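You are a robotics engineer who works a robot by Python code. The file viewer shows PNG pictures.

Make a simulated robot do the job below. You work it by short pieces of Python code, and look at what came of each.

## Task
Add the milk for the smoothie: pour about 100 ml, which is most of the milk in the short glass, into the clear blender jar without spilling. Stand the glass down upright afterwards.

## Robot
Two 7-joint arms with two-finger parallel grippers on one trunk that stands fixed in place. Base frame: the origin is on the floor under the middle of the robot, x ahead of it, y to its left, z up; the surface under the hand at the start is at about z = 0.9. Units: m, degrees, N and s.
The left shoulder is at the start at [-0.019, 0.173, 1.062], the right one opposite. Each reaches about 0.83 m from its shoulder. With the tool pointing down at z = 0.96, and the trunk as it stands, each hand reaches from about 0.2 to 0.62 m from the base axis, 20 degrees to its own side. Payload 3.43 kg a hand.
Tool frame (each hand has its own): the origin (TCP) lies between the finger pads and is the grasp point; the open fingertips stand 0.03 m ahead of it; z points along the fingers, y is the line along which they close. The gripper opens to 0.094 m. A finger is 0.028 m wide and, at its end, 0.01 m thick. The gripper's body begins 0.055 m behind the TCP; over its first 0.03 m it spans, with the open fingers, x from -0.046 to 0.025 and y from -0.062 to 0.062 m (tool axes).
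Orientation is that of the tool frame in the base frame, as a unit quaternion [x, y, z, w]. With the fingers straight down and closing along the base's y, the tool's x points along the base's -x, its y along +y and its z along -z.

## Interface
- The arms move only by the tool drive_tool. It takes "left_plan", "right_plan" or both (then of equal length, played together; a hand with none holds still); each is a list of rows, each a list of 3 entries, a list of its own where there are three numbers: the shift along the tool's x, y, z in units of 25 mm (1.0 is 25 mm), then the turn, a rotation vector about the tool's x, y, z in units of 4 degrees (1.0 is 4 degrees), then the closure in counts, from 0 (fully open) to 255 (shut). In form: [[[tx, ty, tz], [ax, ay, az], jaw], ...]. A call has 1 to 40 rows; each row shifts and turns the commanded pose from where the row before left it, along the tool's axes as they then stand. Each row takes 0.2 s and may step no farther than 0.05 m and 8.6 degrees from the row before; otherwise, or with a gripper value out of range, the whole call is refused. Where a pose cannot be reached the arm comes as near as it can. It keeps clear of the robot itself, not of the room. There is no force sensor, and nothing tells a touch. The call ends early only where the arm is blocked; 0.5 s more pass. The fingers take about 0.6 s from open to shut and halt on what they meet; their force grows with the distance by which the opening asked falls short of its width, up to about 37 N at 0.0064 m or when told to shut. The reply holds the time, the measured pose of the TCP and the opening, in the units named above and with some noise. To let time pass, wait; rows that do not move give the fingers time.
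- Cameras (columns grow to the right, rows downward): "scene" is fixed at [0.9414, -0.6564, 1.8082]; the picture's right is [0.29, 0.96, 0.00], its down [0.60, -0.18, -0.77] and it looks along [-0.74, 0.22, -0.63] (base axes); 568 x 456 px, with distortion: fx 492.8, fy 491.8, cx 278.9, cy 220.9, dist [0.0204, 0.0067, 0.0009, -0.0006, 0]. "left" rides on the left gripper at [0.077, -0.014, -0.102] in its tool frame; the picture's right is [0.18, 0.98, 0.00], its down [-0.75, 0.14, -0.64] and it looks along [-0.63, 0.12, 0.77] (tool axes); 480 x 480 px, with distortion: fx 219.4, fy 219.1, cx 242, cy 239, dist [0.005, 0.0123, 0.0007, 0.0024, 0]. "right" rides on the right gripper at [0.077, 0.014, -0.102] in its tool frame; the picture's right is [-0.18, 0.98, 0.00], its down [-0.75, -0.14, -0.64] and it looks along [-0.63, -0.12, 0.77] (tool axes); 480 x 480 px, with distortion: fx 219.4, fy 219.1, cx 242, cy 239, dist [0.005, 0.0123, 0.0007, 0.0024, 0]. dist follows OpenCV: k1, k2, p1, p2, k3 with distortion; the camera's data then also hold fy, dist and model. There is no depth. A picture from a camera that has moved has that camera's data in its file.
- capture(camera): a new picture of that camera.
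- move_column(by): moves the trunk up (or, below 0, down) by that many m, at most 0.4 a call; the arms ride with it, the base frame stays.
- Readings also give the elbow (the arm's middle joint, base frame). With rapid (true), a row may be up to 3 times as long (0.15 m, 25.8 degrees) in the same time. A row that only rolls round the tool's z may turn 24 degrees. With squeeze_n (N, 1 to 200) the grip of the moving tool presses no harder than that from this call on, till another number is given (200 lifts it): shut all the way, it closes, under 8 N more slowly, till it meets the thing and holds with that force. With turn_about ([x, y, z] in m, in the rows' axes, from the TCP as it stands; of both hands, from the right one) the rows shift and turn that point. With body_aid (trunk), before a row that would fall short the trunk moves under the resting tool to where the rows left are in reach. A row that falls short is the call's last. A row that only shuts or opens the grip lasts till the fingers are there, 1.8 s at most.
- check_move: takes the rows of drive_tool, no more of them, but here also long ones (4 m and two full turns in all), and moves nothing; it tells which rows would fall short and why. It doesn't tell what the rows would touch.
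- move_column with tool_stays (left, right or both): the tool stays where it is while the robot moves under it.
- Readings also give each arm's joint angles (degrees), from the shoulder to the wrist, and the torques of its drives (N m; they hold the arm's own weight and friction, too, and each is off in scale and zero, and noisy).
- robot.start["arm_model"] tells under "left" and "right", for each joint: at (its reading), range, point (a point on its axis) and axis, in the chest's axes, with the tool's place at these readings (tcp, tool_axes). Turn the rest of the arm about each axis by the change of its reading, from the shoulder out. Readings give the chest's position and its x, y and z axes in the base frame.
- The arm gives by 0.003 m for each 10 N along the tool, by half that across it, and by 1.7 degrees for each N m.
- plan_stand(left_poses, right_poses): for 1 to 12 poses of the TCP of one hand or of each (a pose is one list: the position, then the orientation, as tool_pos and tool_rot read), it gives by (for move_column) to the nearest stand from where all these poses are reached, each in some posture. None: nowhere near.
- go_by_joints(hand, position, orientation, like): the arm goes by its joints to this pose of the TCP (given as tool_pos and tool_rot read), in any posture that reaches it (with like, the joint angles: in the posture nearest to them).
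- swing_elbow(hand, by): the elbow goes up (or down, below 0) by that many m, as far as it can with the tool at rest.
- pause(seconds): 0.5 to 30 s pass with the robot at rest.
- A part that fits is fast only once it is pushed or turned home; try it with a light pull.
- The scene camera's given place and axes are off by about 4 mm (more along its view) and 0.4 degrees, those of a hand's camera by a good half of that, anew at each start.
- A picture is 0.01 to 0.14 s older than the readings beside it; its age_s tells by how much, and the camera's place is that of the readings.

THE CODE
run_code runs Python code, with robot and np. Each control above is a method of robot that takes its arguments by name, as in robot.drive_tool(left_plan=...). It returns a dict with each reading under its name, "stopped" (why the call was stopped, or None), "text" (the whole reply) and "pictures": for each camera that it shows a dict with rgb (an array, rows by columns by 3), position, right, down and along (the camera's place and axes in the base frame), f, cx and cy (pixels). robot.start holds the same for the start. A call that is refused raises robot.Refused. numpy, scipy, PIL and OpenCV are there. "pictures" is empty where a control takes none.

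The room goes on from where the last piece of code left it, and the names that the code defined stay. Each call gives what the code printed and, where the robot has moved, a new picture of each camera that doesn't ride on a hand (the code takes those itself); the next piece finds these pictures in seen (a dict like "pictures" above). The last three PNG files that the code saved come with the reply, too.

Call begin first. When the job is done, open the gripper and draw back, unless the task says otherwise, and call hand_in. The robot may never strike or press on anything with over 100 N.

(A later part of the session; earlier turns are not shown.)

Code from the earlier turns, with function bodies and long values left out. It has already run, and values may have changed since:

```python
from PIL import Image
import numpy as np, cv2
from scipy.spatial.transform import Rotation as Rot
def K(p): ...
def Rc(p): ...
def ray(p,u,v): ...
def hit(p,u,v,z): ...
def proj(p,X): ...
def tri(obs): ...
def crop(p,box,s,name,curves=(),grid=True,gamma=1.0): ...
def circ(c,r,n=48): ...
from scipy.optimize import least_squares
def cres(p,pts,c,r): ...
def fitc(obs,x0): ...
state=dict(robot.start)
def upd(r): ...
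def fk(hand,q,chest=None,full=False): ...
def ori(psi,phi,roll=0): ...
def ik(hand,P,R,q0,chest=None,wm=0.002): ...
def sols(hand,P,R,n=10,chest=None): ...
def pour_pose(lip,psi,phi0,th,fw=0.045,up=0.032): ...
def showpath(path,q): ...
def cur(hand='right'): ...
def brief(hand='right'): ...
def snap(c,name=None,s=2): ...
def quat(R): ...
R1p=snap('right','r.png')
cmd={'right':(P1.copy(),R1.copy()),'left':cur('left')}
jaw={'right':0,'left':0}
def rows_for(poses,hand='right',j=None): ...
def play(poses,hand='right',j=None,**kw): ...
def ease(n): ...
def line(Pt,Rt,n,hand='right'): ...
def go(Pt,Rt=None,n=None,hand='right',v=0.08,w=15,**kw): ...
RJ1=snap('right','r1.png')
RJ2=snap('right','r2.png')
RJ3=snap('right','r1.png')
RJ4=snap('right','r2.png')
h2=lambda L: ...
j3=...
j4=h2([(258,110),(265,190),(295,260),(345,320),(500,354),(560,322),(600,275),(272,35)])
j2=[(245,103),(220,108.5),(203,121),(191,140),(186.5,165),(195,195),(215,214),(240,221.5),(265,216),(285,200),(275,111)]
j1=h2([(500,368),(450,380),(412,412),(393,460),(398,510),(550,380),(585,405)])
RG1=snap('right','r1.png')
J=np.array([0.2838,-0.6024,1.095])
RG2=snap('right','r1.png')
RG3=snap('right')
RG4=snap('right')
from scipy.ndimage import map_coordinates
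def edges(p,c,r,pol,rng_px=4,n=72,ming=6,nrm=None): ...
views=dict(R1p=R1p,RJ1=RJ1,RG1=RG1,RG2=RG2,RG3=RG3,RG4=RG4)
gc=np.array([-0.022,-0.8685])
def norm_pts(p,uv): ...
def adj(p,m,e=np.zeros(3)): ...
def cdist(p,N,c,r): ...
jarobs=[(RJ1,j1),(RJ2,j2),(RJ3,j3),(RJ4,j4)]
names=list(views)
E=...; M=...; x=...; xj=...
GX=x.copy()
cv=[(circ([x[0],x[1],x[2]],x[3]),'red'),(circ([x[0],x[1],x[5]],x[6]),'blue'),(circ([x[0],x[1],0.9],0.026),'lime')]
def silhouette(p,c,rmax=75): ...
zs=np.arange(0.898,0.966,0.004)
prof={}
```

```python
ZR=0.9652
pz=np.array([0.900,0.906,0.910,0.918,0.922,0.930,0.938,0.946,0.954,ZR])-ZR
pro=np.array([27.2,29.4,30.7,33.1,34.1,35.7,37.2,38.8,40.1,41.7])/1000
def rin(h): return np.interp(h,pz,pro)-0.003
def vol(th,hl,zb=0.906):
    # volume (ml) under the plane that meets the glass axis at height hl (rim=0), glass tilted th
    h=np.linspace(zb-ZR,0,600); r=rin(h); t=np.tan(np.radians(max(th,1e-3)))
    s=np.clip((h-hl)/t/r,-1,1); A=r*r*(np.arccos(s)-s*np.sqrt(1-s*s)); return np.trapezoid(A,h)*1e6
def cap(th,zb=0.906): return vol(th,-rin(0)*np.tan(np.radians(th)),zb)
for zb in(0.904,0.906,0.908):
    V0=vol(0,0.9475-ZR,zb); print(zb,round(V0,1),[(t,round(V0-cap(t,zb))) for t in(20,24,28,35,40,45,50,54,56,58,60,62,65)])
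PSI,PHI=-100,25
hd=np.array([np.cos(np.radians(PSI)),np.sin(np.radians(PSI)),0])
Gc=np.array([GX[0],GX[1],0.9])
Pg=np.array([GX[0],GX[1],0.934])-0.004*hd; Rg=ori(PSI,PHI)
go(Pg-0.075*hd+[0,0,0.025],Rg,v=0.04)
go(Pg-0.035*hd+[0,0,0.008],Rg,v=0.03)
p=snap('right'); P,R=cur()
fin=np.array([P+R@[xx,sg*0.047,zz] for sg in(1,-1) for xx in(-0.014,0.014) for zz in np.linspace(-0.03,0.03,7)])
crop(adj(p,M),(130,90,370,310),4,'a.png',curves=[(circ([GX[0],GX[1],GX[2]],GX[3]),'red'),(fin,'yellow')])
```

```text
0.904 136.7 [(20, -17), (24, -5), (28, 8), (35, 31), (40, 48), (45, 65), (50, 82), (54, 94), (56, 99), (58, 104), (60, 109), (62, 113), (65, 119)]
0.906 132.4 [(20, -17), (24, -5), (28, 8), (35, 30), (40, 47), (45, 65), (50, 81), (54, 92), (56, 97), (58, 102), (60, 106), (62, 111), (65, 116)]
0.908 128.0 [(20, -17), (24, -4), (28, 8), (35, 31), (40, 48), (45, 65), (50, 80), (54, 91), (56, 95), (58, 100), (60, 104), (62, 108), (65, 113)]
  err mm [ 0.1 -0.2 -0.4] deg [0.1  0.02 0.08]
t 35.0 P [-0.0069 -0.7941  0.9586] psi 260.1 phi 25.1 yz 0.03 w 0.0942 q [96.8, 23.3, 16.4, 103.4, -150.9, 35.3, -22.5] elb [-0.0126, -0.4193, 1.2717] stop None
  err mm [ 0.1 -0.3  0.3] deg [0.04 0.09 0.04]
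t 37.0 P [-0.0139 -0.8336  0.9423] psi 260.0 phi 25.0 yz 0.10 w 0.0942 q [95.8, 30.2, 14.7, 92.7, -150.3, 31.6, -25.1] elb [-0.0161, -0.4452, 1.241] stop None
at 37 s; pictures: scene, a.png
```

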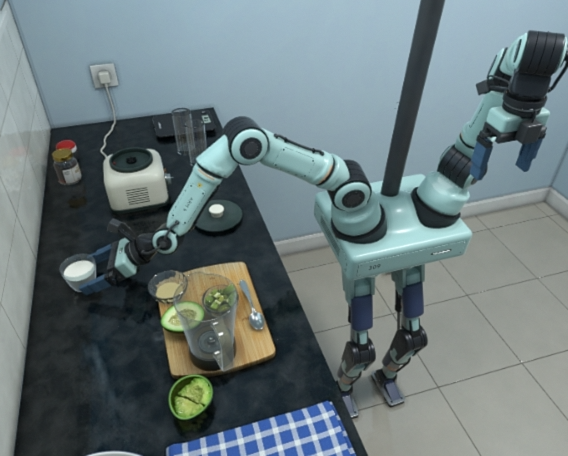

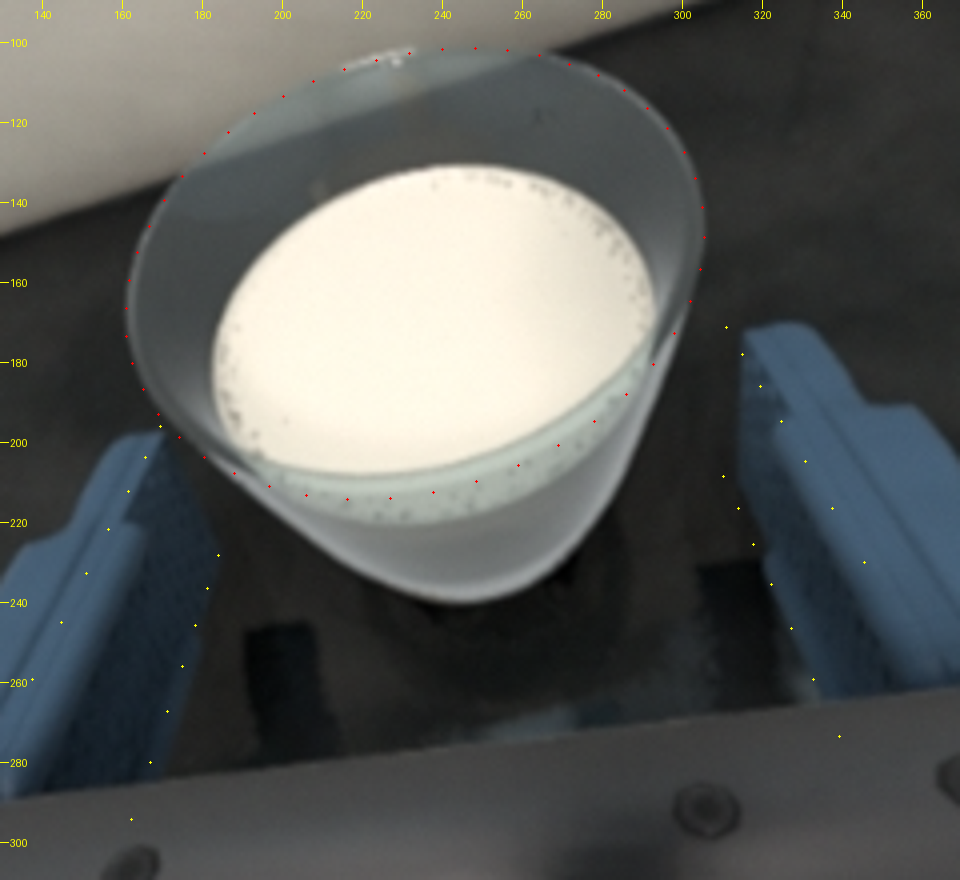

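```python
Pg=Pg-0.001*Rg[:,1]
go(Pg,Rg,v=0.025)
PG0=snap('right'); P,R=cur(); Pg_meas,Rg_meas=P,R
crop(adj(PG0,M),(110,100,370,330),4,'a.png',curves=[(circ([GX[0],GX[1],GX[2]],GX[3]),'red')])
crop(snap('scene'),(40,210,200,320),6,'b.png')
print(state['right_joint torques'])
```

```text
err mm [-1.  -0.4 -1. ] deg [-0.07  0.13 -0.08]
t 39.1 P [-0.0201 -0.8684  0.933 ] psi 259.9 phi 24.9 yz 0.11 w 0.0942 q [94.2, 35.6, 12.4, 82.2, -147.4, 26.8, -28.8] elb [-0.0179, -0.461, 1.2176] stop None
[1.25, -18.73, 0.38, -5.72, -0.3, 0.99, -0.01]
at 39 s; pictures: scene, a.png, b.png
```

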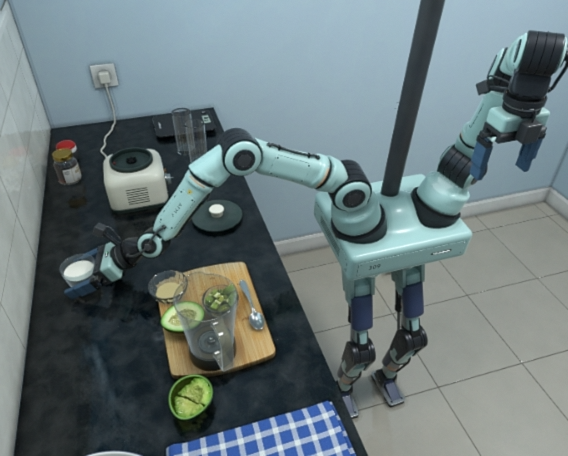

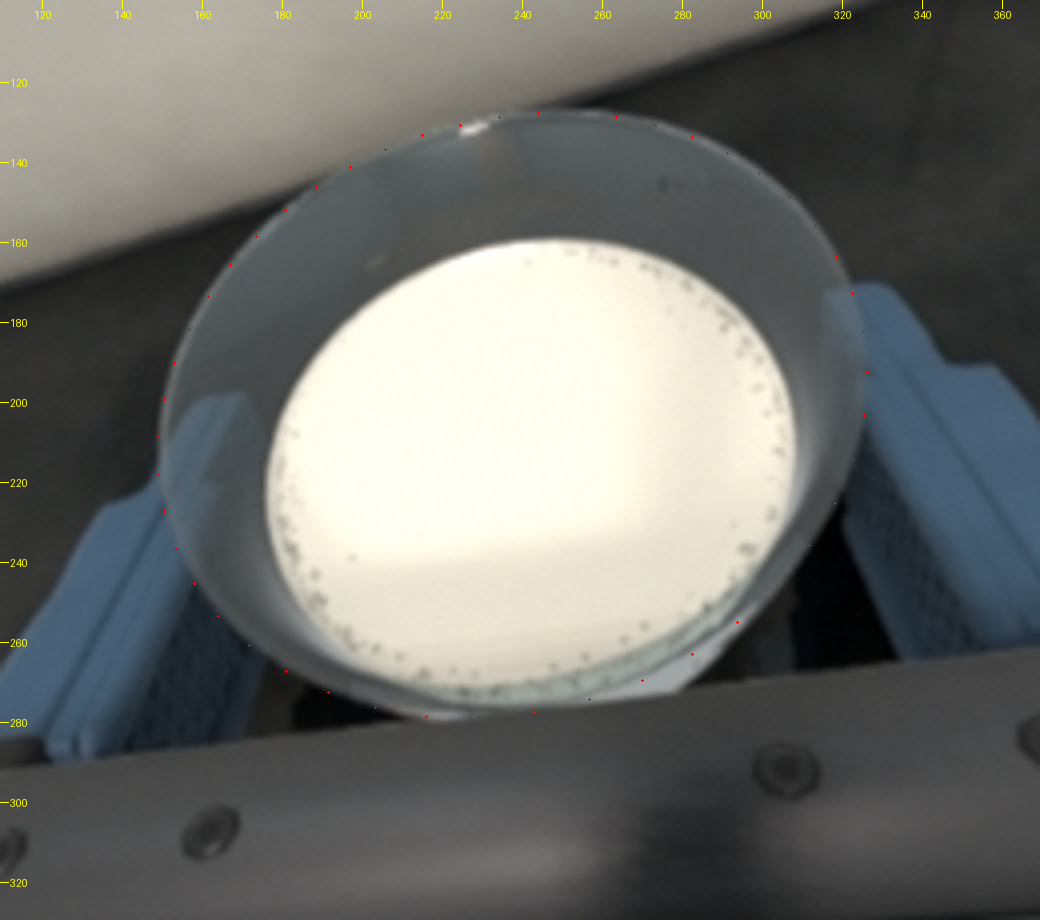

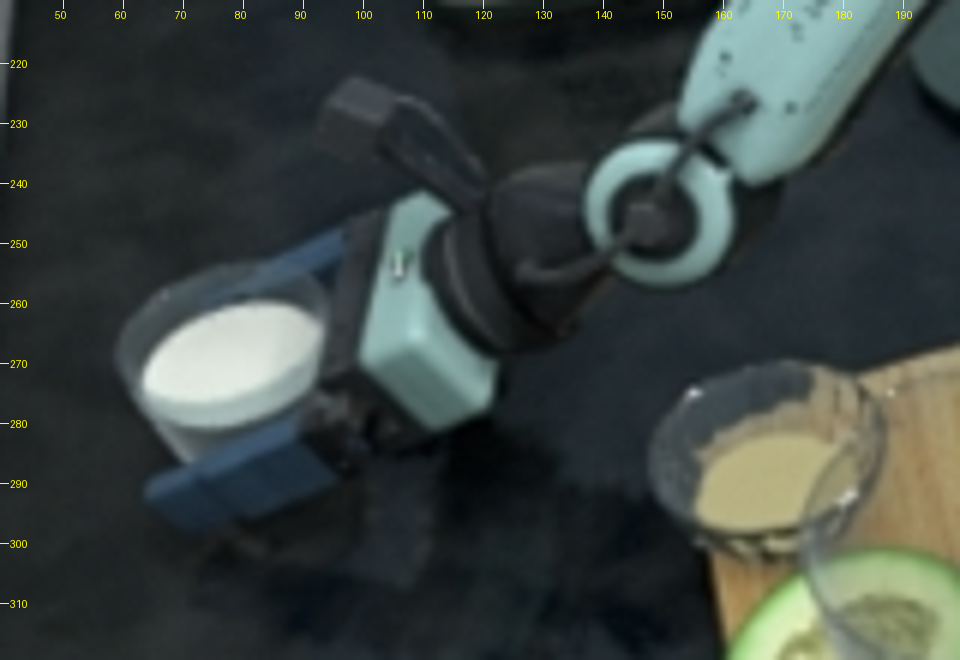

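```python
Z=[0,0,0]
rows=[[Z,Z,j] for j in(15,27,38,49,60,72,90,90,90)]
r=upd(robot.drive_tool(right_plan=rows,squeeze_n=25)); jaw['right']=90; brief()
r=upd(robot.drive_tool(right_plan=[[Z,Z,255]]*3,squeeze_n=25)); jaw['right']=255; brief()
PG1=snap('right'); P,R=cur(); Pg_meas,Rg_meas=P,R
crop(adj(PG1,M),(110,100,370,330),4,'a.png',curves=[(circ([GX[0],GX[1],GX[2]],GX[3]),'red')])
print(state['right_joint torques'])
```

```text
t 41.2 P [-0.0201 -0.8685  0.933 ] psi 260.1 phi 25.0 yz 0.14 w 0.0775 q [94.1, 35.6, 12.3, 82.2, -147.3, 26.8, -28.9] elb [-0.0154, -0.4585, 1.2132] stop None
t 42.0 P [-0.0201 -0.8685  0.933 ] psi 260.1 phi 25.0 yz 0.14 w 0.0775 q [94.1, 35.6, 12.3, 82.2, -147.3, 26.8, -28.9] elb [-0.0154, -0.4585, 1.2132] stop None
[1.0, -19.17, 0.68, -5.42, -0.27, 1.05, 0.01]
at 42 s; pictures: scene, a.png
```

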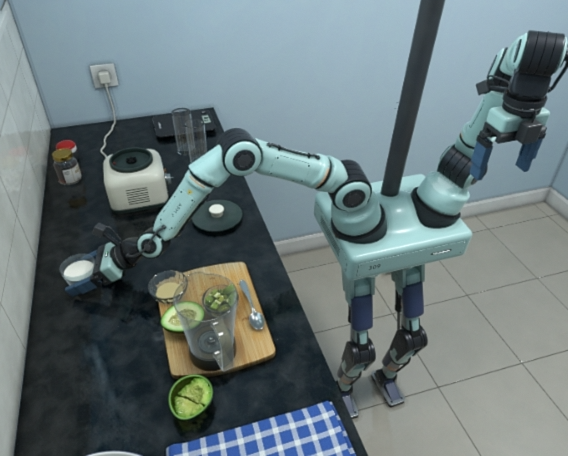

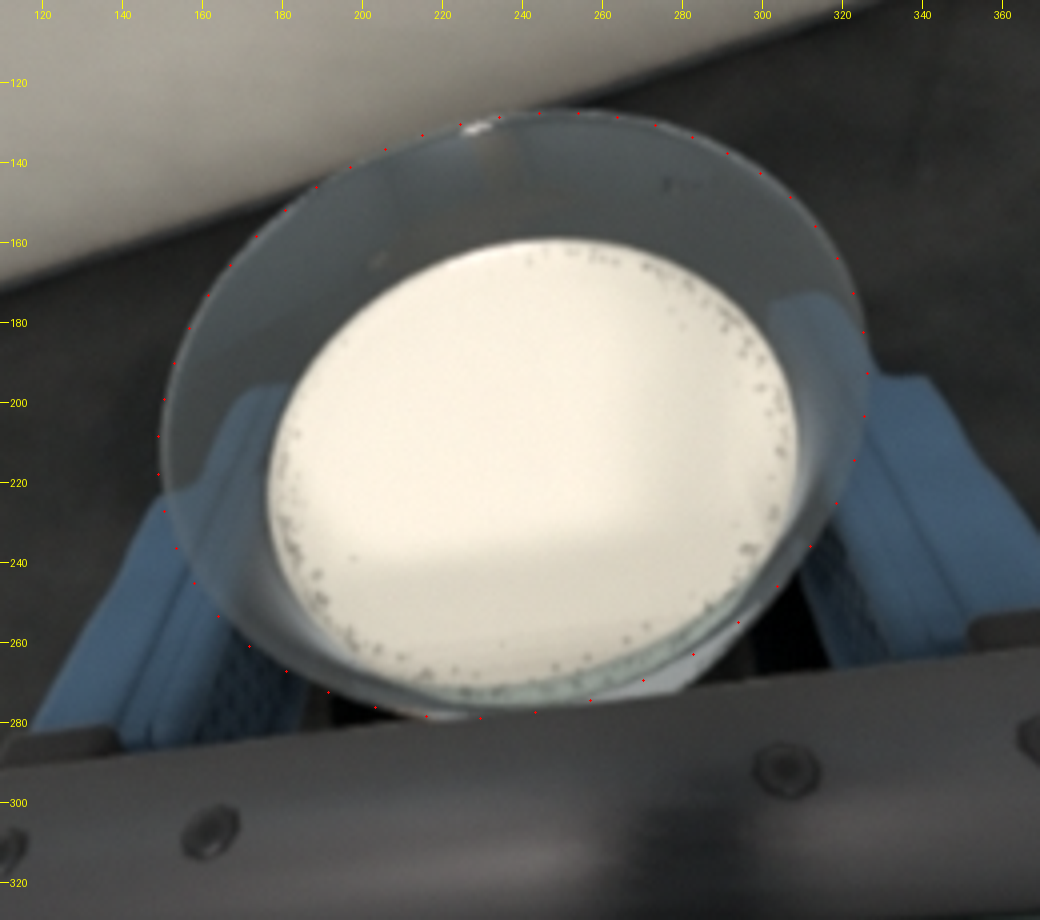

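```python
rimT=Rg_meas.T@(np.array([GX[0],GX[1],GX[2]])-Pg_meas); GT=Rg_meas.T@ori(PSI,0)@np.array([[0,0,1],[0,-1,0],[1,0,0.]])  # glass axes in tool: x forward, z up
print(rimT,GT)
def glass_world(P,R): return P+R@rimT,R@GT
def gcirc(P,R,h,r,n=48):
    c,A=glass_world(P,R); return c+circ([0,0,h],r,n)@A.T
go(Pg+[0,0,0.03],Rg,n=10)
PG2=snap('right'); P,R=cur()
crop(adj(PG2,M),(110,100,370,330),4,'a.png',curves=[(gcirc(P,R,0,GX[3]),'red'),(gcirc(P,R,GX[5]-GX[2],GX[6]),'blue')])
print(state['right_joint torques'])
```

```text
[ 0.03054862  0.00015531 -0.01060512] [[ 4.22252613e-01  2.88506518e-03  9.06473611e-01]
 [ 1.71712727e-03 -9.99995687e-01  2.38285068e-03]
 [ 9.06476576e-01  5.50365631e-04 -4.22255745e-01]]
  err mm [-1.5 -0.7 -0.2] deg [-0.06  0.21  0.06]
t 45.3 P [-0.0206 -0.8687  0.9638] psi 260.1 phi 24.9 yz 0.20 w 0.0809 q [93.2, 31.9, 10.5, 82.5, -143.8, 23.7, -31.4] elb [-0.0126, -0.4513, 1.2343] stop None
[1.49, -21.14, 0.58, -6.47, -0.44, 1.6, 0.06]
at 45 s; pictures: scene, a.png
```

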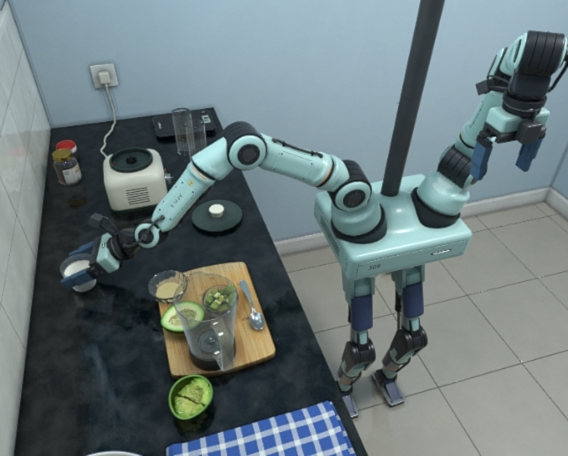

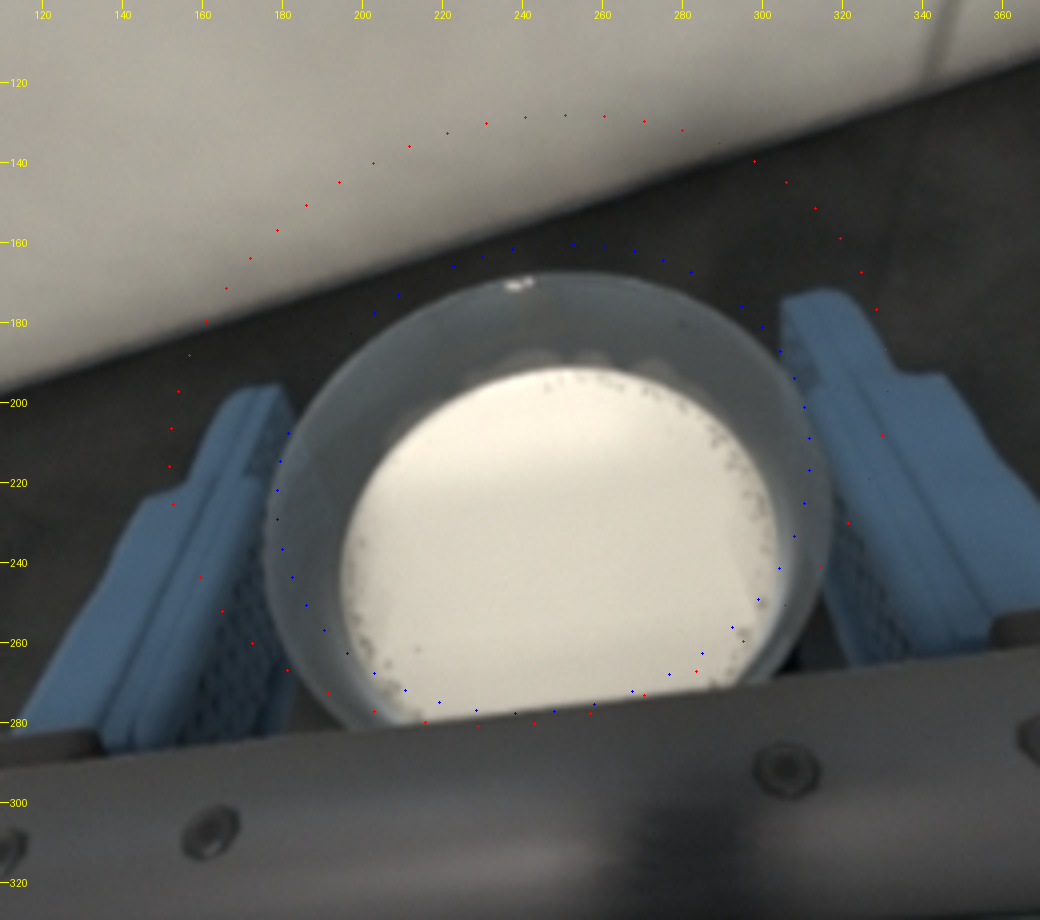

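```python
def edges3(p,C,pol,rng_px=4,ming=6):
    g=p['rgb'].astype(float).mean(2)
    uv=proj(p,C); t=np.roll(uv,-1,0)-np.roll(uv,1,0); N=np.c_[t[:,1],-t[:,0]]; N/=np.linalg.norm(N,axis=1)[:,None]
    if ((uv-uv.mean(0))*N).sum()<0: N=-N
    s=np.arange(-rng_px,rng_px+.01,0.1); out=[]
    for i in range(len(C)):
        X=uv[i]+s[:,None]*N[i]; pr=map_coordinates(g,[X[:,1],X[:,0]],order=1,mode='nearest'); d=np.convolve(np.gradient(pr,s),np.ones(9)/9,'same'); d=np.abs(d) if pol==0 else d*pol
        k=d.argmax()
        if 4<k<len(s)-5 and d[k]>ming and X[k,1]<280-(X[k,0]-180)*0.105-4: out.append((X[k,0],X[k,1],d[k],i))
    return np.array(out)
def cdist3(p,N,c,A,r):
    def rad(N):
        d=N@Rc(p)@A; o=(p['position']-c)@A; X=o+d*(-o[2]/d[:,2])[:,None]; return np.linalg.norm(X[:,:2],axis=1)
    r0=rad(N); e=0.1/p['f']; gx=(rad(N+[e,0,0])-r0)/0.1; gy=(rad(N+[0,e,0])-r0)/0.1
    return (r0-r)/np.hypot(gx,gy)
def fit_upright(p,c0,hm0,rm0,rp0=8,free_tilt=True):
    v=np.r_[c0,0,0,hm0,rm0]
    def un(v):
        A=Rot.from_rotvec([v[3],v[4],0]).as_matrix(); return v[:3],A,v[:3]+A[:,2]*v[5],v[6]
    for rp in(rp0,4,2.5,2):
        c,A,cm,rm=un(v)
        e1=edges3(p,c+circ([0,0,0],GX[3],120)@A.T,-1,rp,5); e2=edges3(p,circ(cm,rm,120),-1,rp,15)
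        N1=norm_pts(p,e1[:,:2]);N2=norm_pts(p,e2[:,:2])
        N1=N1[cdist3(p,N1,cm,np.eye(3),rm)>8]; N2=N2[cdist3(p,N2,c,A,GX[4])<-3]
        def f(v):
            c,A,cm,rm=un(v); return np.r_[cdist3(p,N1,c,A,GX[3]),cdist3(p,N2,cm,np.eye(3),rm),(rm-rin(v[5]))/0.0001,v[3:5]*(1 if free_tilt else 1e4)]
        s=least_squares(f,v,x_scale=[1e-3]*3+[.01]*2+[1e-3]*2,loss='soft_l1',f_scale=0.4); v=s.x
    print('rim c',np.round(v[:3],4),'tilt',np.round(np.degrees(v[3:5]),2),'milk h %.4f r %.4f'%(v[5],v[6]),'rms %.2f'%np.sqrt(np.mean(s.fun**2)),len(N1),len(N2),'vol %.1f'%vol(0,v[5]))
    return un(v)
for p in(PG0,PG1): fit_upright(adj(p,M),GX[:3],-0.0177,0.036,4)
c,A,cm,rm=fit_upright(adj(PG2,M),GX[:3]+[0,0,0.003],-0.0177,0.036,8)
crop(adj(PG2,M),(140,130,350,300),5,'a.png',curves=[(c+circ([0,0,0],GX[3])@A.T,'red'),(circ(cm,rm),'blue')])
Sx=snap('scene');crop(Sx,(40,210,160,310),8,'b.png')
p=snap('right','r.png');brief();print(state['text'])
```

```text
rim c [-0.0209 -0.872   0.9654] tilt [-0.33 -0.03] milk h -0.0179 r 0.0360 rms 0.25 80 82 vol 131.6
rim c [-0.0211 -0.872   0.9654] tilt [-0.17 -0.03] milk h -0.0180 r 0.0360 rms 0.28 73 80 vol 131.2
rim c [-0.0194 -0.8711  0.9665] tilt [-1.46  0.49] milk h -0.0180 r 0.0360 rms 0.26 83 74 vol 131.6
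t 45.3 P [-0.0206 -0.8687  0.9638] psi 260.1 phi 24.9 yz 0.20 w 0.0809 q [93.2, 31.9, 10.5, 82.5, -143.8, 23.7, -31.4] elb [-0.0126, -0.4513, 1.2343] stop None
taken
at 45 s; pictures: a.png, b.png, r.png
```

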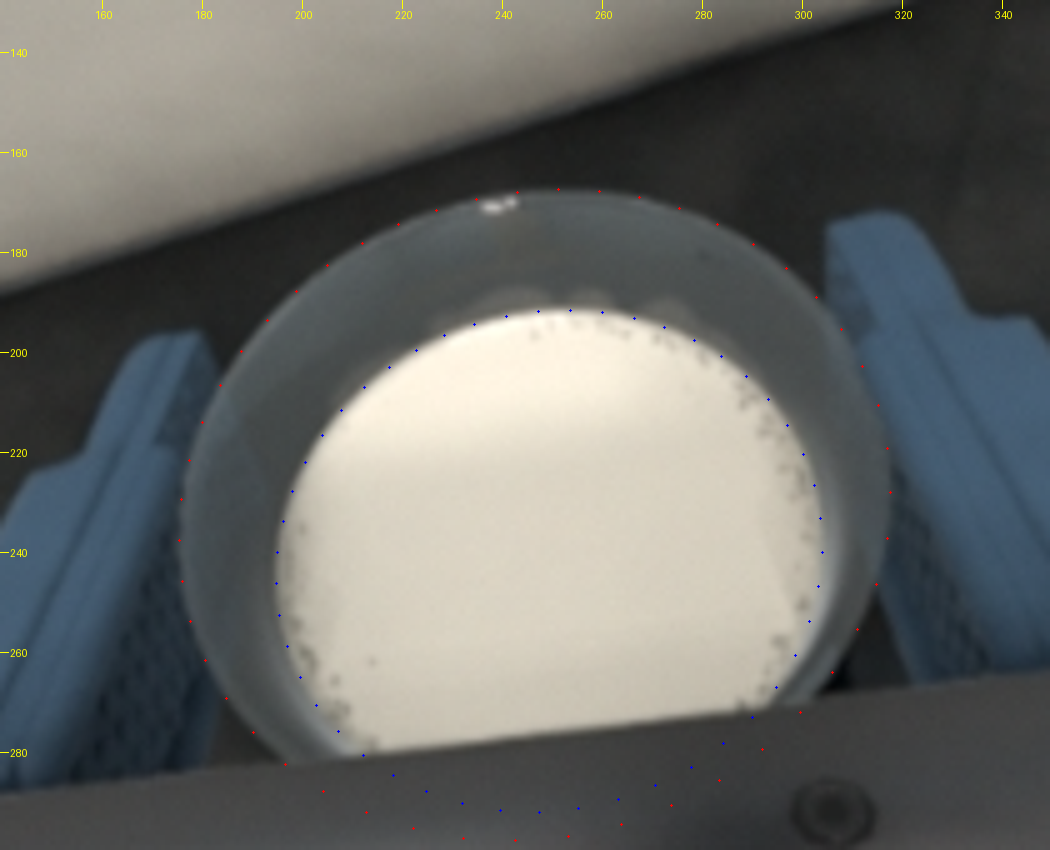

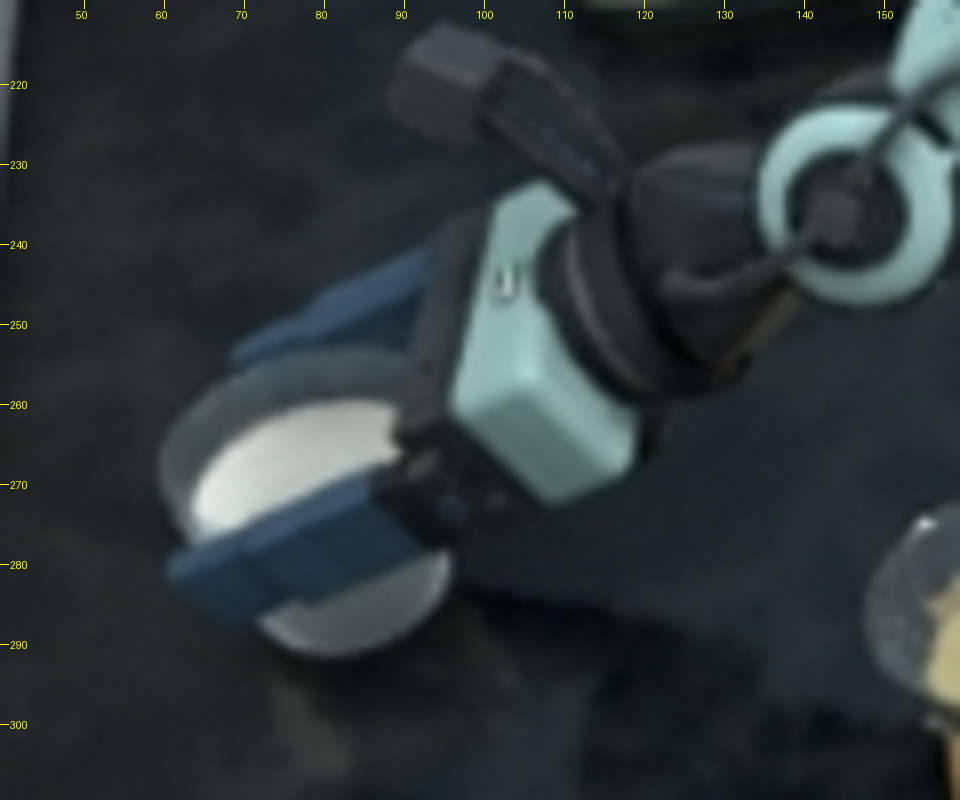

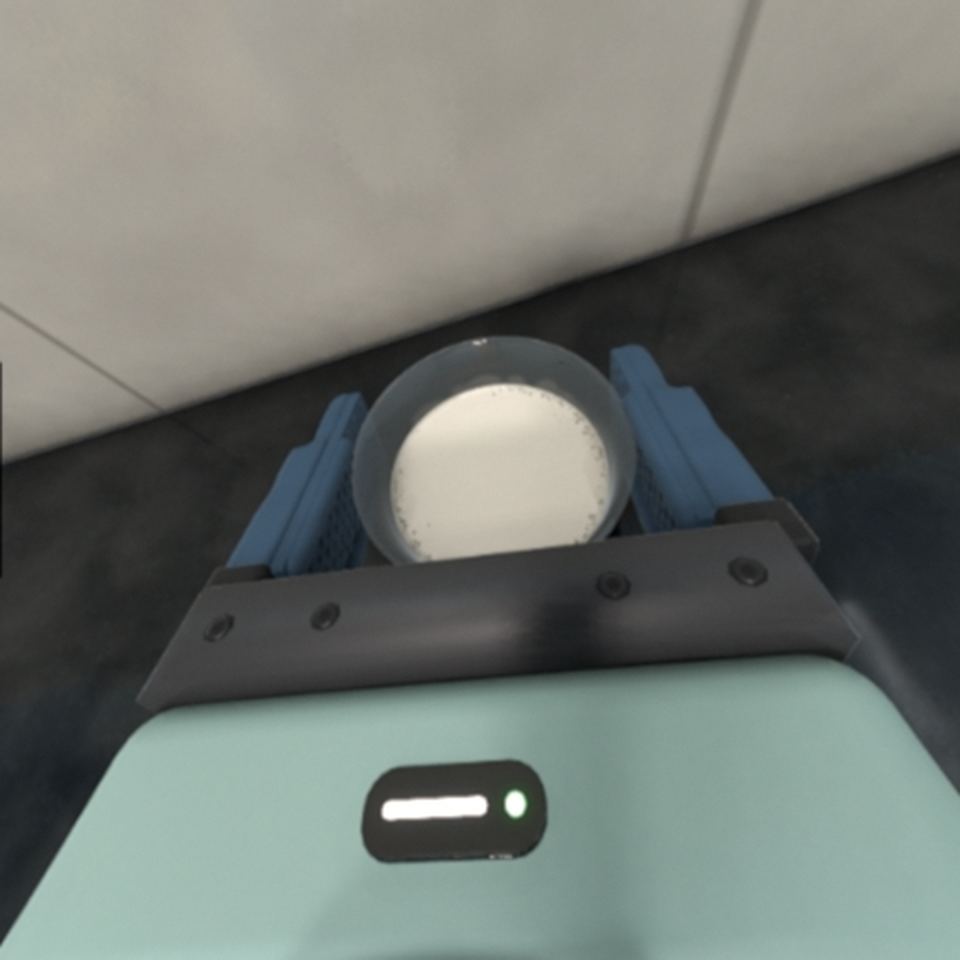

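```python
print(jaw,rows_for(line(cmd['right'][0]+[0,0,0.003],Rg,4)))
r=play([cmd['right']]*3); print(r['text'])
p=snap('right'); c,A,cm,rm=fit_upright(adj(p,M),c,-0.018,0.036,4)
r=play(line(cmd['right'][0]+[0,0,0.003],Rg,4)); print(r['text'])
p=snap('right'); c,A,cm,rm=fit_upright(adj(p,M),c+[0,0,0.0015],-0.018,0.036,6)
```

```text
{'right': 255, 'left': 0} [[[0.015927084298852374, -2.6869768035240673e-19, -0.007426921380635098], [-5.824924830900235e-19, 0.0, -1.2491591611314813e-18], 255], [[0.038451382923344664, -6.405287817908473e-19, -0.017930174323805954], [-1.4062612526564826e-18, 0.0, -3.015736988366139e-18], 255], [[0.03845138292334869, -6.208172053585198e-19, -0.01793017432380783], [-1.4062612526563944e-18, 0.0, -3.015736988366139e-18], 255], [[0.015927084298852374, -2.489861039200119e-19, -0.007426921380635098], [-5.824924830901118e-19, 0.0, -1.2491591611314813e-18], 255]]
  err mm [-1.5 -0.9  0.1] deg [ 0.01  0.19 -0.12]
time: 45.9
left_tool_pos: [0.2976, -0.0082, 1.3003]
left_tool_rot: [0.0, 1.0, -0.001, 0.0]
left_gripper_width: 0.0938
left_joint angles: [-63.9, 22.2, -24.4, 59.0, -9.2, 110.4, 37.2]
left_joint torques: [-2.86, -11.21, 1.37, -6.75, 0.04, 0.08, 0.05]
left_elbow: [0.0809, 0.1483, 1.3695]
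right_tool_pos: [-0.0206, -0.8689, 0.9641]
right_tool_rot: [-0.542, 0.646, -0.344, -0.413]
right_gripper_width: 0.0809
right_joint angles: [93.2, 31.9, 10.5, 82.4, -143.7, 23.6, -31.4]
right_joint torques: [1.05, -20.48, 0.23, -6.89, -0.34, 1.5, 0.01]
right_elbow: [-0.0126, -0.4513, 1.2343]
right joints allow a turn about the tool's z of: [290.0, -180.0]
trunk travel left (down, up): [-0.335, 0.0]
chest position: [-0.0486, 0.0008, 1.0638]
chest axes: [[0.9978, 0.0, -0.0666], [0.0, 1.0, 0.0002], [0.0666, -0.0002, 0.9978]]
rim c [-0.0193 -0.8715  0.9669] tilt [-1.27  0.33] milk h -0.0179 r 0.0360 rms 0.26 82 75 vol 131.6
  err mm [ 0.5 -1.2  0.3] deg [ 0.01  0.19 -0.12]
time: 46.9
left_tool_pos: [0.2976, -0.0081, 1.3003]
left_tool_rot: [0.0, 1.0, -0.001, 0.0]
left_gripper_width: 0.0938
left_joint angles: [-63.9, 22.2, -24.4, 59.0, -9.2, 110.4, 37.2]
left_joint torques: [-2.81, -11.11, 1.42, -6.77, 0.04, 0.07, 0.05]
left_elbow: [0.0809, 0.1483, 1.3695]
right_tool_pos: [-0.0186, -0.8692, 0.9673]
right_tool_rot: [-0.542, 0.646, -0.344, -0.413]
right_gripper_width: 0.0809
right_joint angles: [93.0, 31.6, 10.3, 82.5, -143.3, 23.3, -31.7]
right_joint torques: [0.72, -21.5, 0.07, -7.07, -0.27, 1.41, -0.03]
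right_elbow: [-0.0125, -0.4505, 1.2321]
right joints allow a turn about the tool's z of: [300.0, -180.0]
trunk travel left (down, up): [-0.335, 0.0]
chest position: [-0.0486, 0.0008, 1.0638]
chest axes: [[0.9978, 0.0, -0.0666], [0.0, 1.0, 0.0002], [0.0666, -0.0002, 0.9978]]
rim c [-0.0191 -0.8701  0.9687] tilt [-1.16  0.43] milk h -0.0179 r 0.0360 rms 0.24 81 73 vol 132.0
at 47 s; pictures: scene
```

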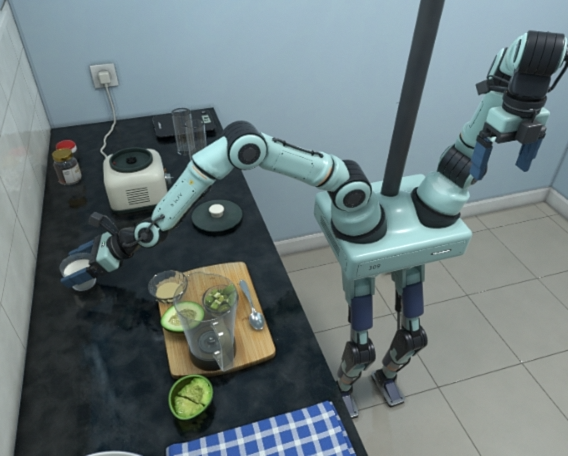

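```python
def inhand(p,c,A):
    Rw=Rc(p); CR=np.array([[-0.18,0.98,0],[-0.75,-0.14,-0.64],[-0.63,-0.12,0.77]])
    P,R=cur(); t=R.T@(c-P); a=R.T@A[:,2]
    print('   in hand: rim',np.round(t*1000,1),'axis pitch %.2f side %.2f'%(np.degrees(np.arctan2(-a[2],a[0])),np.degrees(np.arcsin(a[1]))),'w',state['right_gripper_width'],'tq',state['right_joint torques'])
    return t,a
inhand(p,c,A); imgs=[PG2,p]
for k in range(2):
    r=play(line(cmd['right'][0]+[0,0,0.003],Rg,4)); brief()
    p=snap('right'); c,A,cm,rm=fit_upright(adj(p,M),c+[0,0,0.002],-0.018,0.036,6); inhand(p,c,A); imgs.append(p)
r=upd(robot.pause(seconds=3)); p=snap('right'); c,A,cm,rm=fit_upright(adj(p,M),c,-0.018,0.036,6); inhand(p,c,A); imgs.append(p)
W=np.concatenate([q['rgb'][150:290,160:340] for q in(imgs[0],imgs[1],imgs[-1])],1); Image.fromarray(W).resize((W.shape[1]*3,W.shape[0]*3),Image.BICUBIC).save('a.png')
```

```text
in hand: rim [1.6 0.4 0.3] axis pitch 26.19 side -0.03 w 0.0809 tq [0.72, -21.5, 0.07, -7.07, -0.27, 1.41, -0.03]
  err mm [ 0.6  0.7 -1.5] deg [ 0.01  0.19 -0.12]
t 47.8 P [-0.0185 -0.8673  0.9685] psi 259.9 phi 25.0 yz 0.19 w 0.0809 q [92.9, 31.2, 10.1, 82.7, -142.9, 23.1, -31.9] elb [-0.0102, -0.4482, 1.2357] stop None
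rim c [-0.0192 -0.8711  0.9727] tilt [-1.13  0.21] milk h -0.0178 r 0.0360 rms 0.25 81 74 vol 132.0
   in hand: rim [5.4 0.1 1.7] axis pitch 26.13 side 0.17 w 0.0809 tq [0.69, -21.26, -0.02, -6.99, -0.29, 1.41, -0.02]
  err mm [ 0.3 -0.9  1.1] deg [ 0.01  0.19 -0.12]
t 48.9 P [-0.0188 -0.8689  0.9741] psi 259.9 phi 25.0 yz 0.19 w 0.0809 q [92.8, 30.7, 9.8, 82.7, -142.5, 22.6, -32.2] elb [-0.0083, -0.4463, 1.2389] stop None
rim c [-0.0192 -0.8694  0.9764] tilt [-1.26  0.3 ] milk h -0.0179 r 0.0360 rms 0.25 82 75 vol 131.6
   in hand: rim [ 2.3  0.3 -0.5] axis pitch 26.27 side 0.11 w 0.0809 tq [0.84, -21.18, -0.05, -6.5, -0.27, 1.53, -0.04]
rim c [-0.0191 -0.8693  0.9764] tilt [-1.07  0.16] milk h -0.0179 r 0.0360 rms 0.24 82 75 vol 132.0
   in hand: rim [ 2.4  0.4 -0.4] axis pitch 26.05 side 0.22 w 0.0809 tq [1.13, -20.67, 0.24, -6.86, -0.36, 1.5, 0.01]
at 52 s; pictures: scene, a.png
```

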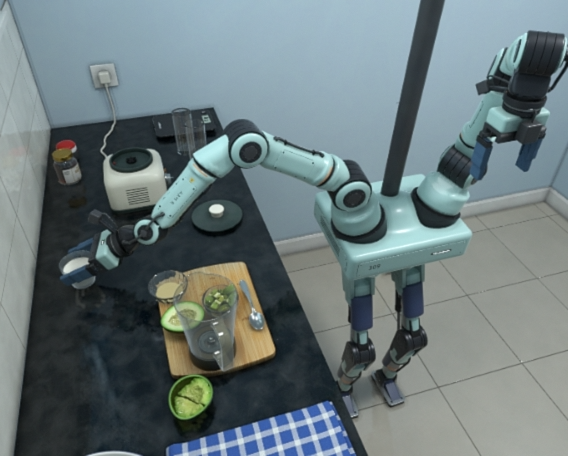

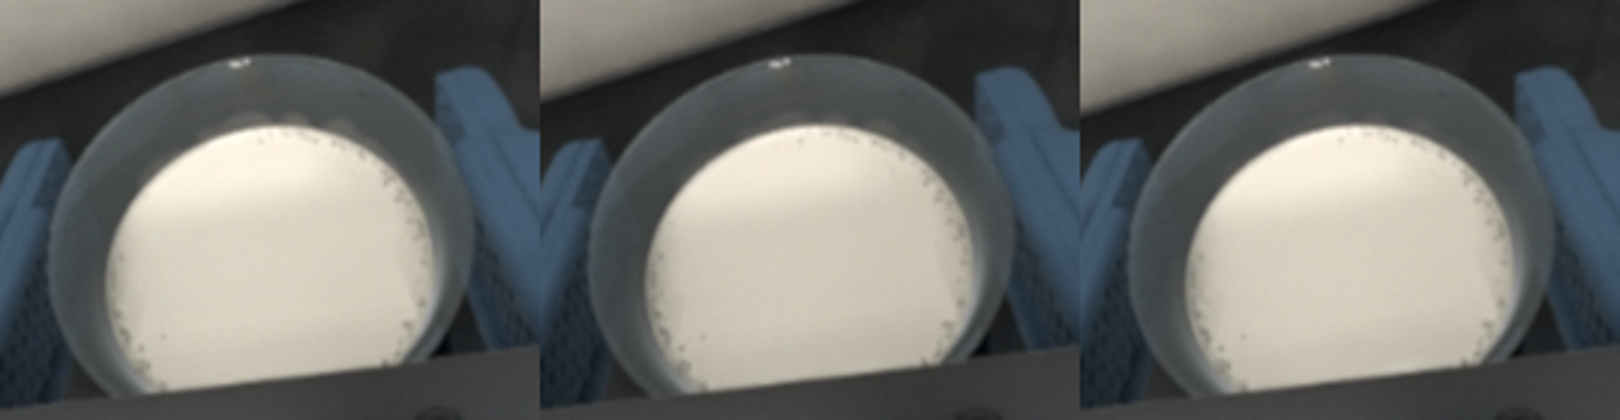

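```python
print(cmd['right'][0])
P0=cmd['right'][0].copy(); P0[2]=0.9615
go(P0,Rg,n=8); print(state['right_joint torques'])
p=snap('right'); c,A,cm,rm=fit_upright(adj(p,M),np.array([c[0],c[1],0.9655]),-0.018,0.036,6)
r=play([cmd['right']]*4,j=0); brief(); print(state['right_joint torques'])
p=snap('right','r.png'); c,A,cm,rm=fit_upright(adj(p,M),c,-0.018,0.036,6)
```

```text
[-0.01906315 -0.86795802  0.973     ]
  err mm [-0.5 -0.9 -0.1] deg [ 0.01  0.19 -0.12]
t 53.8 P [-0.0196 -0.8689  0.9614] psi 259.9 phi 25.0 yz 0.19 w 0.0809 q [93.2, 32.1, 10.5, 82.5, -144.0, 23.8, -31.1] elb [-0.0114, -0.4471, 1.2308] stop None
[1.14, -20.45, 0.54, -6.97, -0.45, 1.58, 0.04]
rim c [-0.0203 -0.87    0.966 ] tilt [-1.11  0.32] milk h -0.0178 r 0.0360 rms 0.24 82 75 vol 132.0
  err mm [-0.6 -1.6 -0.2] deg [ 0.01  0.19 -0.12]
t 55.6 P [-0.0197 -0.8696  0.9613] psi 259.9 phi 25.0 yz 0.19 w 0.0942 q [93.1, 32.2, 10.5, 82.4, -144.1, 23.8, -31.0] elb [-0.0125, -0.4489, 1.2296] stop None
[1.17, -18.65, 0.56, -5.7, -0.36, 1.16, 0.05]
rim c [-0.0196 -0.8706  0.9641] tilt [-0.55 -0.16] milk h -0.0179 r 0.0360 rms 0.21 88 78 vol 131.6
at 56 s; pictures: scene, r.png
```

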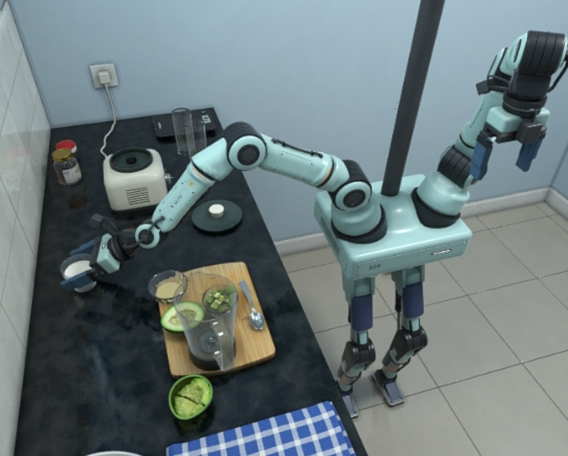

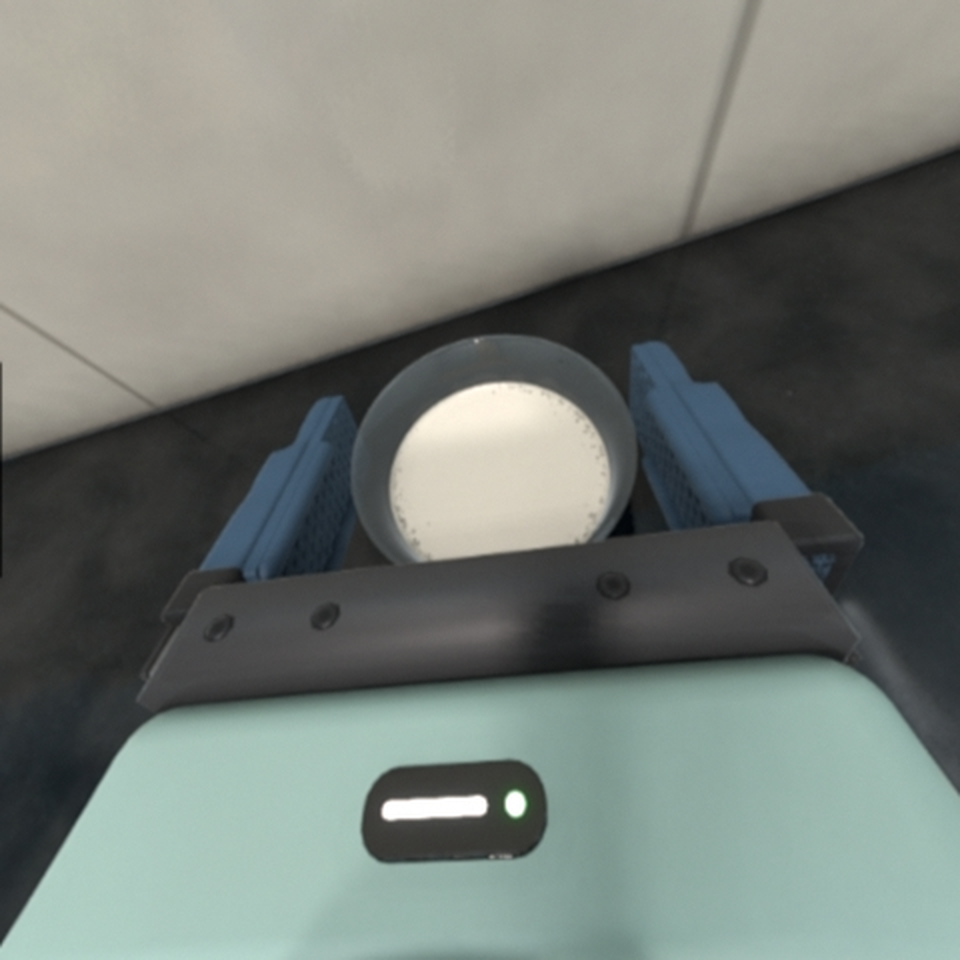

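```python
CT=np.array([[-0.1838,0.983,0],[-0.7537,-0.1407,-0.6419],[-0.6309,-0.118,0.7668]]); U,_,Vt=np.linalg.svd(CT); CT=U@Vt
CP=np.array([0.0768,0.0143,-0.1025])
def fixcam(p,pose=None):
    P,R=pose or cmd['right']; q=dict(p); q['position']=P+R@CP; q['right'],q['down'],q['along']=CT@R.T; return adj(q,M)
def track(c,hm=-0.018,rp=5):
    p=snap('right'); P,R=cmd['right']; q=fixcam(p)
    c,A,cm,rm=fit_upright(q,c,hm,rin(hm),rp); t=R.T@(c-P); a=R.T@A[:,2]
    print('   in hand: rim',np.round(t*1000,1),'axis pitch %.2f side %.2f'%(np.degrees(np.arctan2(-a[2],a[0])),np.degrees(np.arcsin(a[1]))),'w',state['right_gripper_width'],'t',state['time'],'tq',state['right_joint torques'])
    return p,t,a
Pg2=Pg+[0.0005,0.001,-0.001]
go(Pg2,Rg,n=10)
c0=np.array([-0.020,-0.8708,0.9652])
p,t,a=track(c0)
rows=[[Z,Z,j] for j in(15,27,38,49,60,72,255,255,255)]
r=upd(robot.drive_tool(right_plan=rows,squeeze_n=33)); jaw['right']=255
p,t,a=track(c0); ims=[p]
for k in range(4):
    play(line(cmd['right'][0]+[0,0,0.002],Rg,4)); P,R=cmd['right']
    p,t,a=track(P+R@t); ims.append(p)
W=np.concatenate([q['rgb'][110:290,135:345] for q in(ims[0],ims[2],ims[-1])],1); Image.fromarray(W).resize((W.shape[1]*2,W.shape[0]*2),Image.BICUBIC).save('a.png')
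```

```text
err mm [-0.5 -0.7  0.3] deg [ 0.01  0.19 -0.12]
t 57.9 P [-0.0191 -0.8677  0.9333] psi 259.9 phi 25.0 yz 0.19 w 0.0942 q [93.8, 35.5, 11.9, 82.5, -147.7, 26.9, -28.2] elb [-0.015, -0.4558, 1.214] stop None
rim c [-0.0197 -0.8706  0.9635] tilt [-0.42 -0.22] milk h -0.0180 r 0.0360 rms 0.22 77 80 vol 131.6
   in hand: rim [29.2  0.5 -9.5] axis pitch 25.38 side 0.29 w 0.0942 t 57.9 tq [0.7, -18.81, 0.41, -5.71, -0.21, 1.16, -0.04]
rim c [-0.02   -0.8705  0.9636] tilt [-0.28 -0.13] milk h -0.0180 r 0.0360 rms 0.21 76 81 vol 131.2
   in hand: rim [29.3  0.8 -9.6] axis pitch 25.25 side 0.18 w 0.0769 t 60.1 tq [1.11, -19.18, 0.54, -5.29, -0.25, 1.09, 0.02]
  err mm [-0.4 -1.2 -1.7] deg [0.12 0.24 0.13]
rim c [-0.02   -0.8705  0.9655] tilt [-0.43 -0.14] milk h -0.0178 r 0.0360 rms 0.22 75 80 vol 132.0
   in hand: rim [29.3  0.8 -9.5] axis pitch 25.40 side 0.22 w 0.0768 t 61.0 tq [1.11, -21.61, 0.34, -6.27, -0.29, 1.47, -0.02]
  err mm [ 1.  -0.8 -1.1] deg [0.01 0.27 0.01]
rim c [-0.02   -0.8704  0.9676] tilt [-0.35 -0.14] milk h -0.0180 r 0.0360 rms 0.22 73 81 vol 131.2
   in hand: rim [29.3  0.9 -9.6] axis pitch 25.32 side 0.20 w 0.0768 t 61.9 tq [0.96, -21.78, 0.3, -6.71, -0.29, 1.46, -0.03]
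  err mm [-0.2 -1.  -1.1] deg [0.   0.14 0.1 ]
rim c [-0.02   -0.8705  0.9696] tilt [-0.34 -0.14] milk h -0.0179 r 0.0360 rms 0.22 70 80 vol 131.6
   in hand: rim [29.3  0.8 -9.6] axis pitch 25.31 side 0.19 w 0.0768 t 62.8 tq [0.95, -21.65, 0.24, -6.74, -0.29, 1.45, -0.03]
  err mm [-0.8 -0.8  0.1] deg [0.01 0.27 0.01]
rim c [-0.0201 -0.8705  0.9716] tilt [-0.31 -0.2 ] milk h -0.0180 r 0.0360 rms 0.25 69 80 vol 131.2
   in hand: rim [29.3  0.9 -9.6] axis pitch 25.27 side 0.25 w 0.0768 t 63.7 tq [1.11, -21.63, 0.41, -6.44, -0.33, 1.51, -0.02]
at 64 s; pictures: scene, a.png
```

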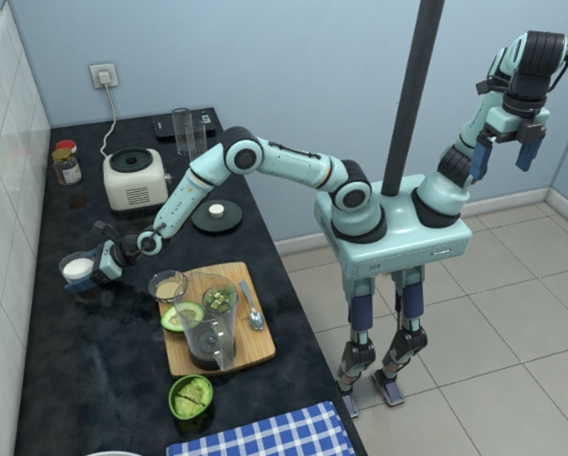

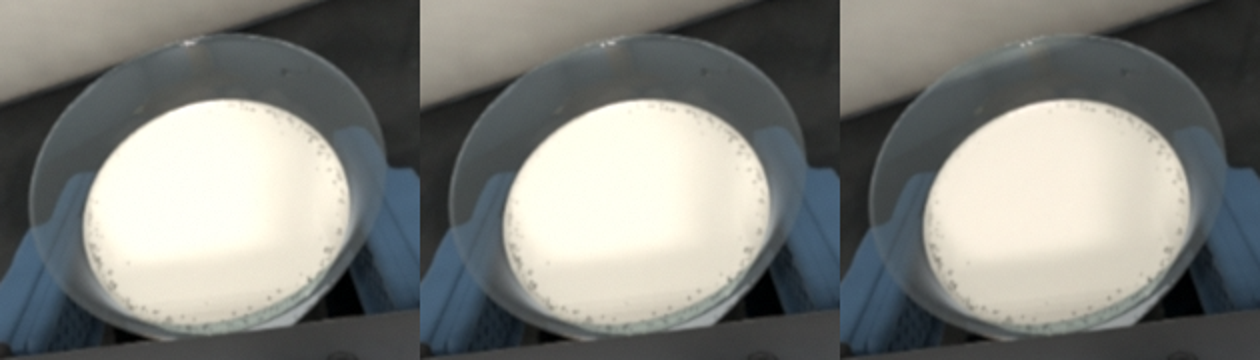

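```python
t_ref,a_ref=t.copy(),a.copy()
for dz in(0.004,0.004,0.004,0.005,0.005,0.01):
    play(line(cmd['right'][0]+[0,0,dz],Rg,5)); P,R=cmd['right']
    p,t,a=track(P+R@t)
    if np.linalg.norm(t-t_ref)>0.001 or abs(state['right_gripper_width']-0.0768)>0.0006: print('SLIP'); break
crop(p,(110,100,370,330),3,'a.png')
```

```text
err mm [-0.3 -0.6 -0.8] deg [0.   0.14 0.1 ]
rim c [-0.02   -0.8705  0.9756] tilt [-0.28 -0.16] milk h -0.0179 r 0.0360 rms 0.25 69 81 vol 131.6
   in hand: rim [29.3  0.8 -9.6] axis pitch 25.25 side 0.20 w 0.0768 t 65.0 tq [1.16, -21.44, 0.15, -6.91, -0.28, 1.45, -0.03]
  err mm [-1.  -1.2 -0.2] deg [0.   0.14 0.1 ]
rim c [-0.0201 -0.8705  0.9796] tilt [-0.33 -0.19] milk h -0.0180 r 0.0360 rms 0.22 64 81 vol 131.2
   in hand: rim [29.3  0.9 -9.6] axis pitch 25.29 side 0.24 w 0.0768 t 66.1 tq [1.51, -21.46, 0.61, -6.22, -0.45, 1.45, 0.06]
  err mm [-1.5  2.7 -0.2] deg [0.   0.14 0.1 ]
rim c [-0.0201 -0.8704  0.9836] tilt [-0.21 -0.22] milk h -0.0181 r 0.0360 rms 0.22 61 81 vol 130.8
   in hand: rim [29.3  0.9 -9.6] axis pitch 25.17 side 0.26 w 0.0768 t 67.3 tq [1.6, -21.39, 0.7, -6.39, -0.43, 1.6, 0.07]
  err mm [0.3 0.8 0.2] deg [0.01 0.27 0.01]
rim c [-0.02   -0.8705  0.9887] tilt [-0.09 -0.19] milk h -0.0180 r 0.0360 rms 0.26 58 81 vol 131.2
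   in hand: rim [29.4  0.8 -9.5] axis pitch 25.05 side 0.21 w 0.0768 t 68.6 tq [0.8, -21.33, 0.14, -6.49, -0.29, 1.43, -0.04]
  err mm [-0.7 -0.8 -1.1] deg [0.01 0.27 0.01]
rim c [-0.02   -0.8706  0.9936] tilt [-0.14 -0.24] milk h -0.0178 r 0.0360 rms 0.31 58 81 vol 132.0
   in hand: rim [29.4  0.8 -9.5] axis pitch 25.10 side 0.26 w 0.0768 t 69.7 tq [0.7, -21.32, 0.12, -6.95, -0.27, 1.42, -0.05]
  err mm [ 0.6 -0.  -1.7] deg [0.01 0.27 0.01]
rim c [-0.02   -0.8705  1.0036] tilt [-0.15 -0.17] milk h -0.0181 r 0.0360 rms 0.24 51 81 vol 130.8
   in hand: rim [29.3  0.8 -9.6] axis pitch 25.11 side 0.20 w 0.0768 t 71.1 tq [1.15, -21.3, 0.13, -6.5, -0.35, 1.57, 0.03]
at 71 s; pictures: scene, a.png
```

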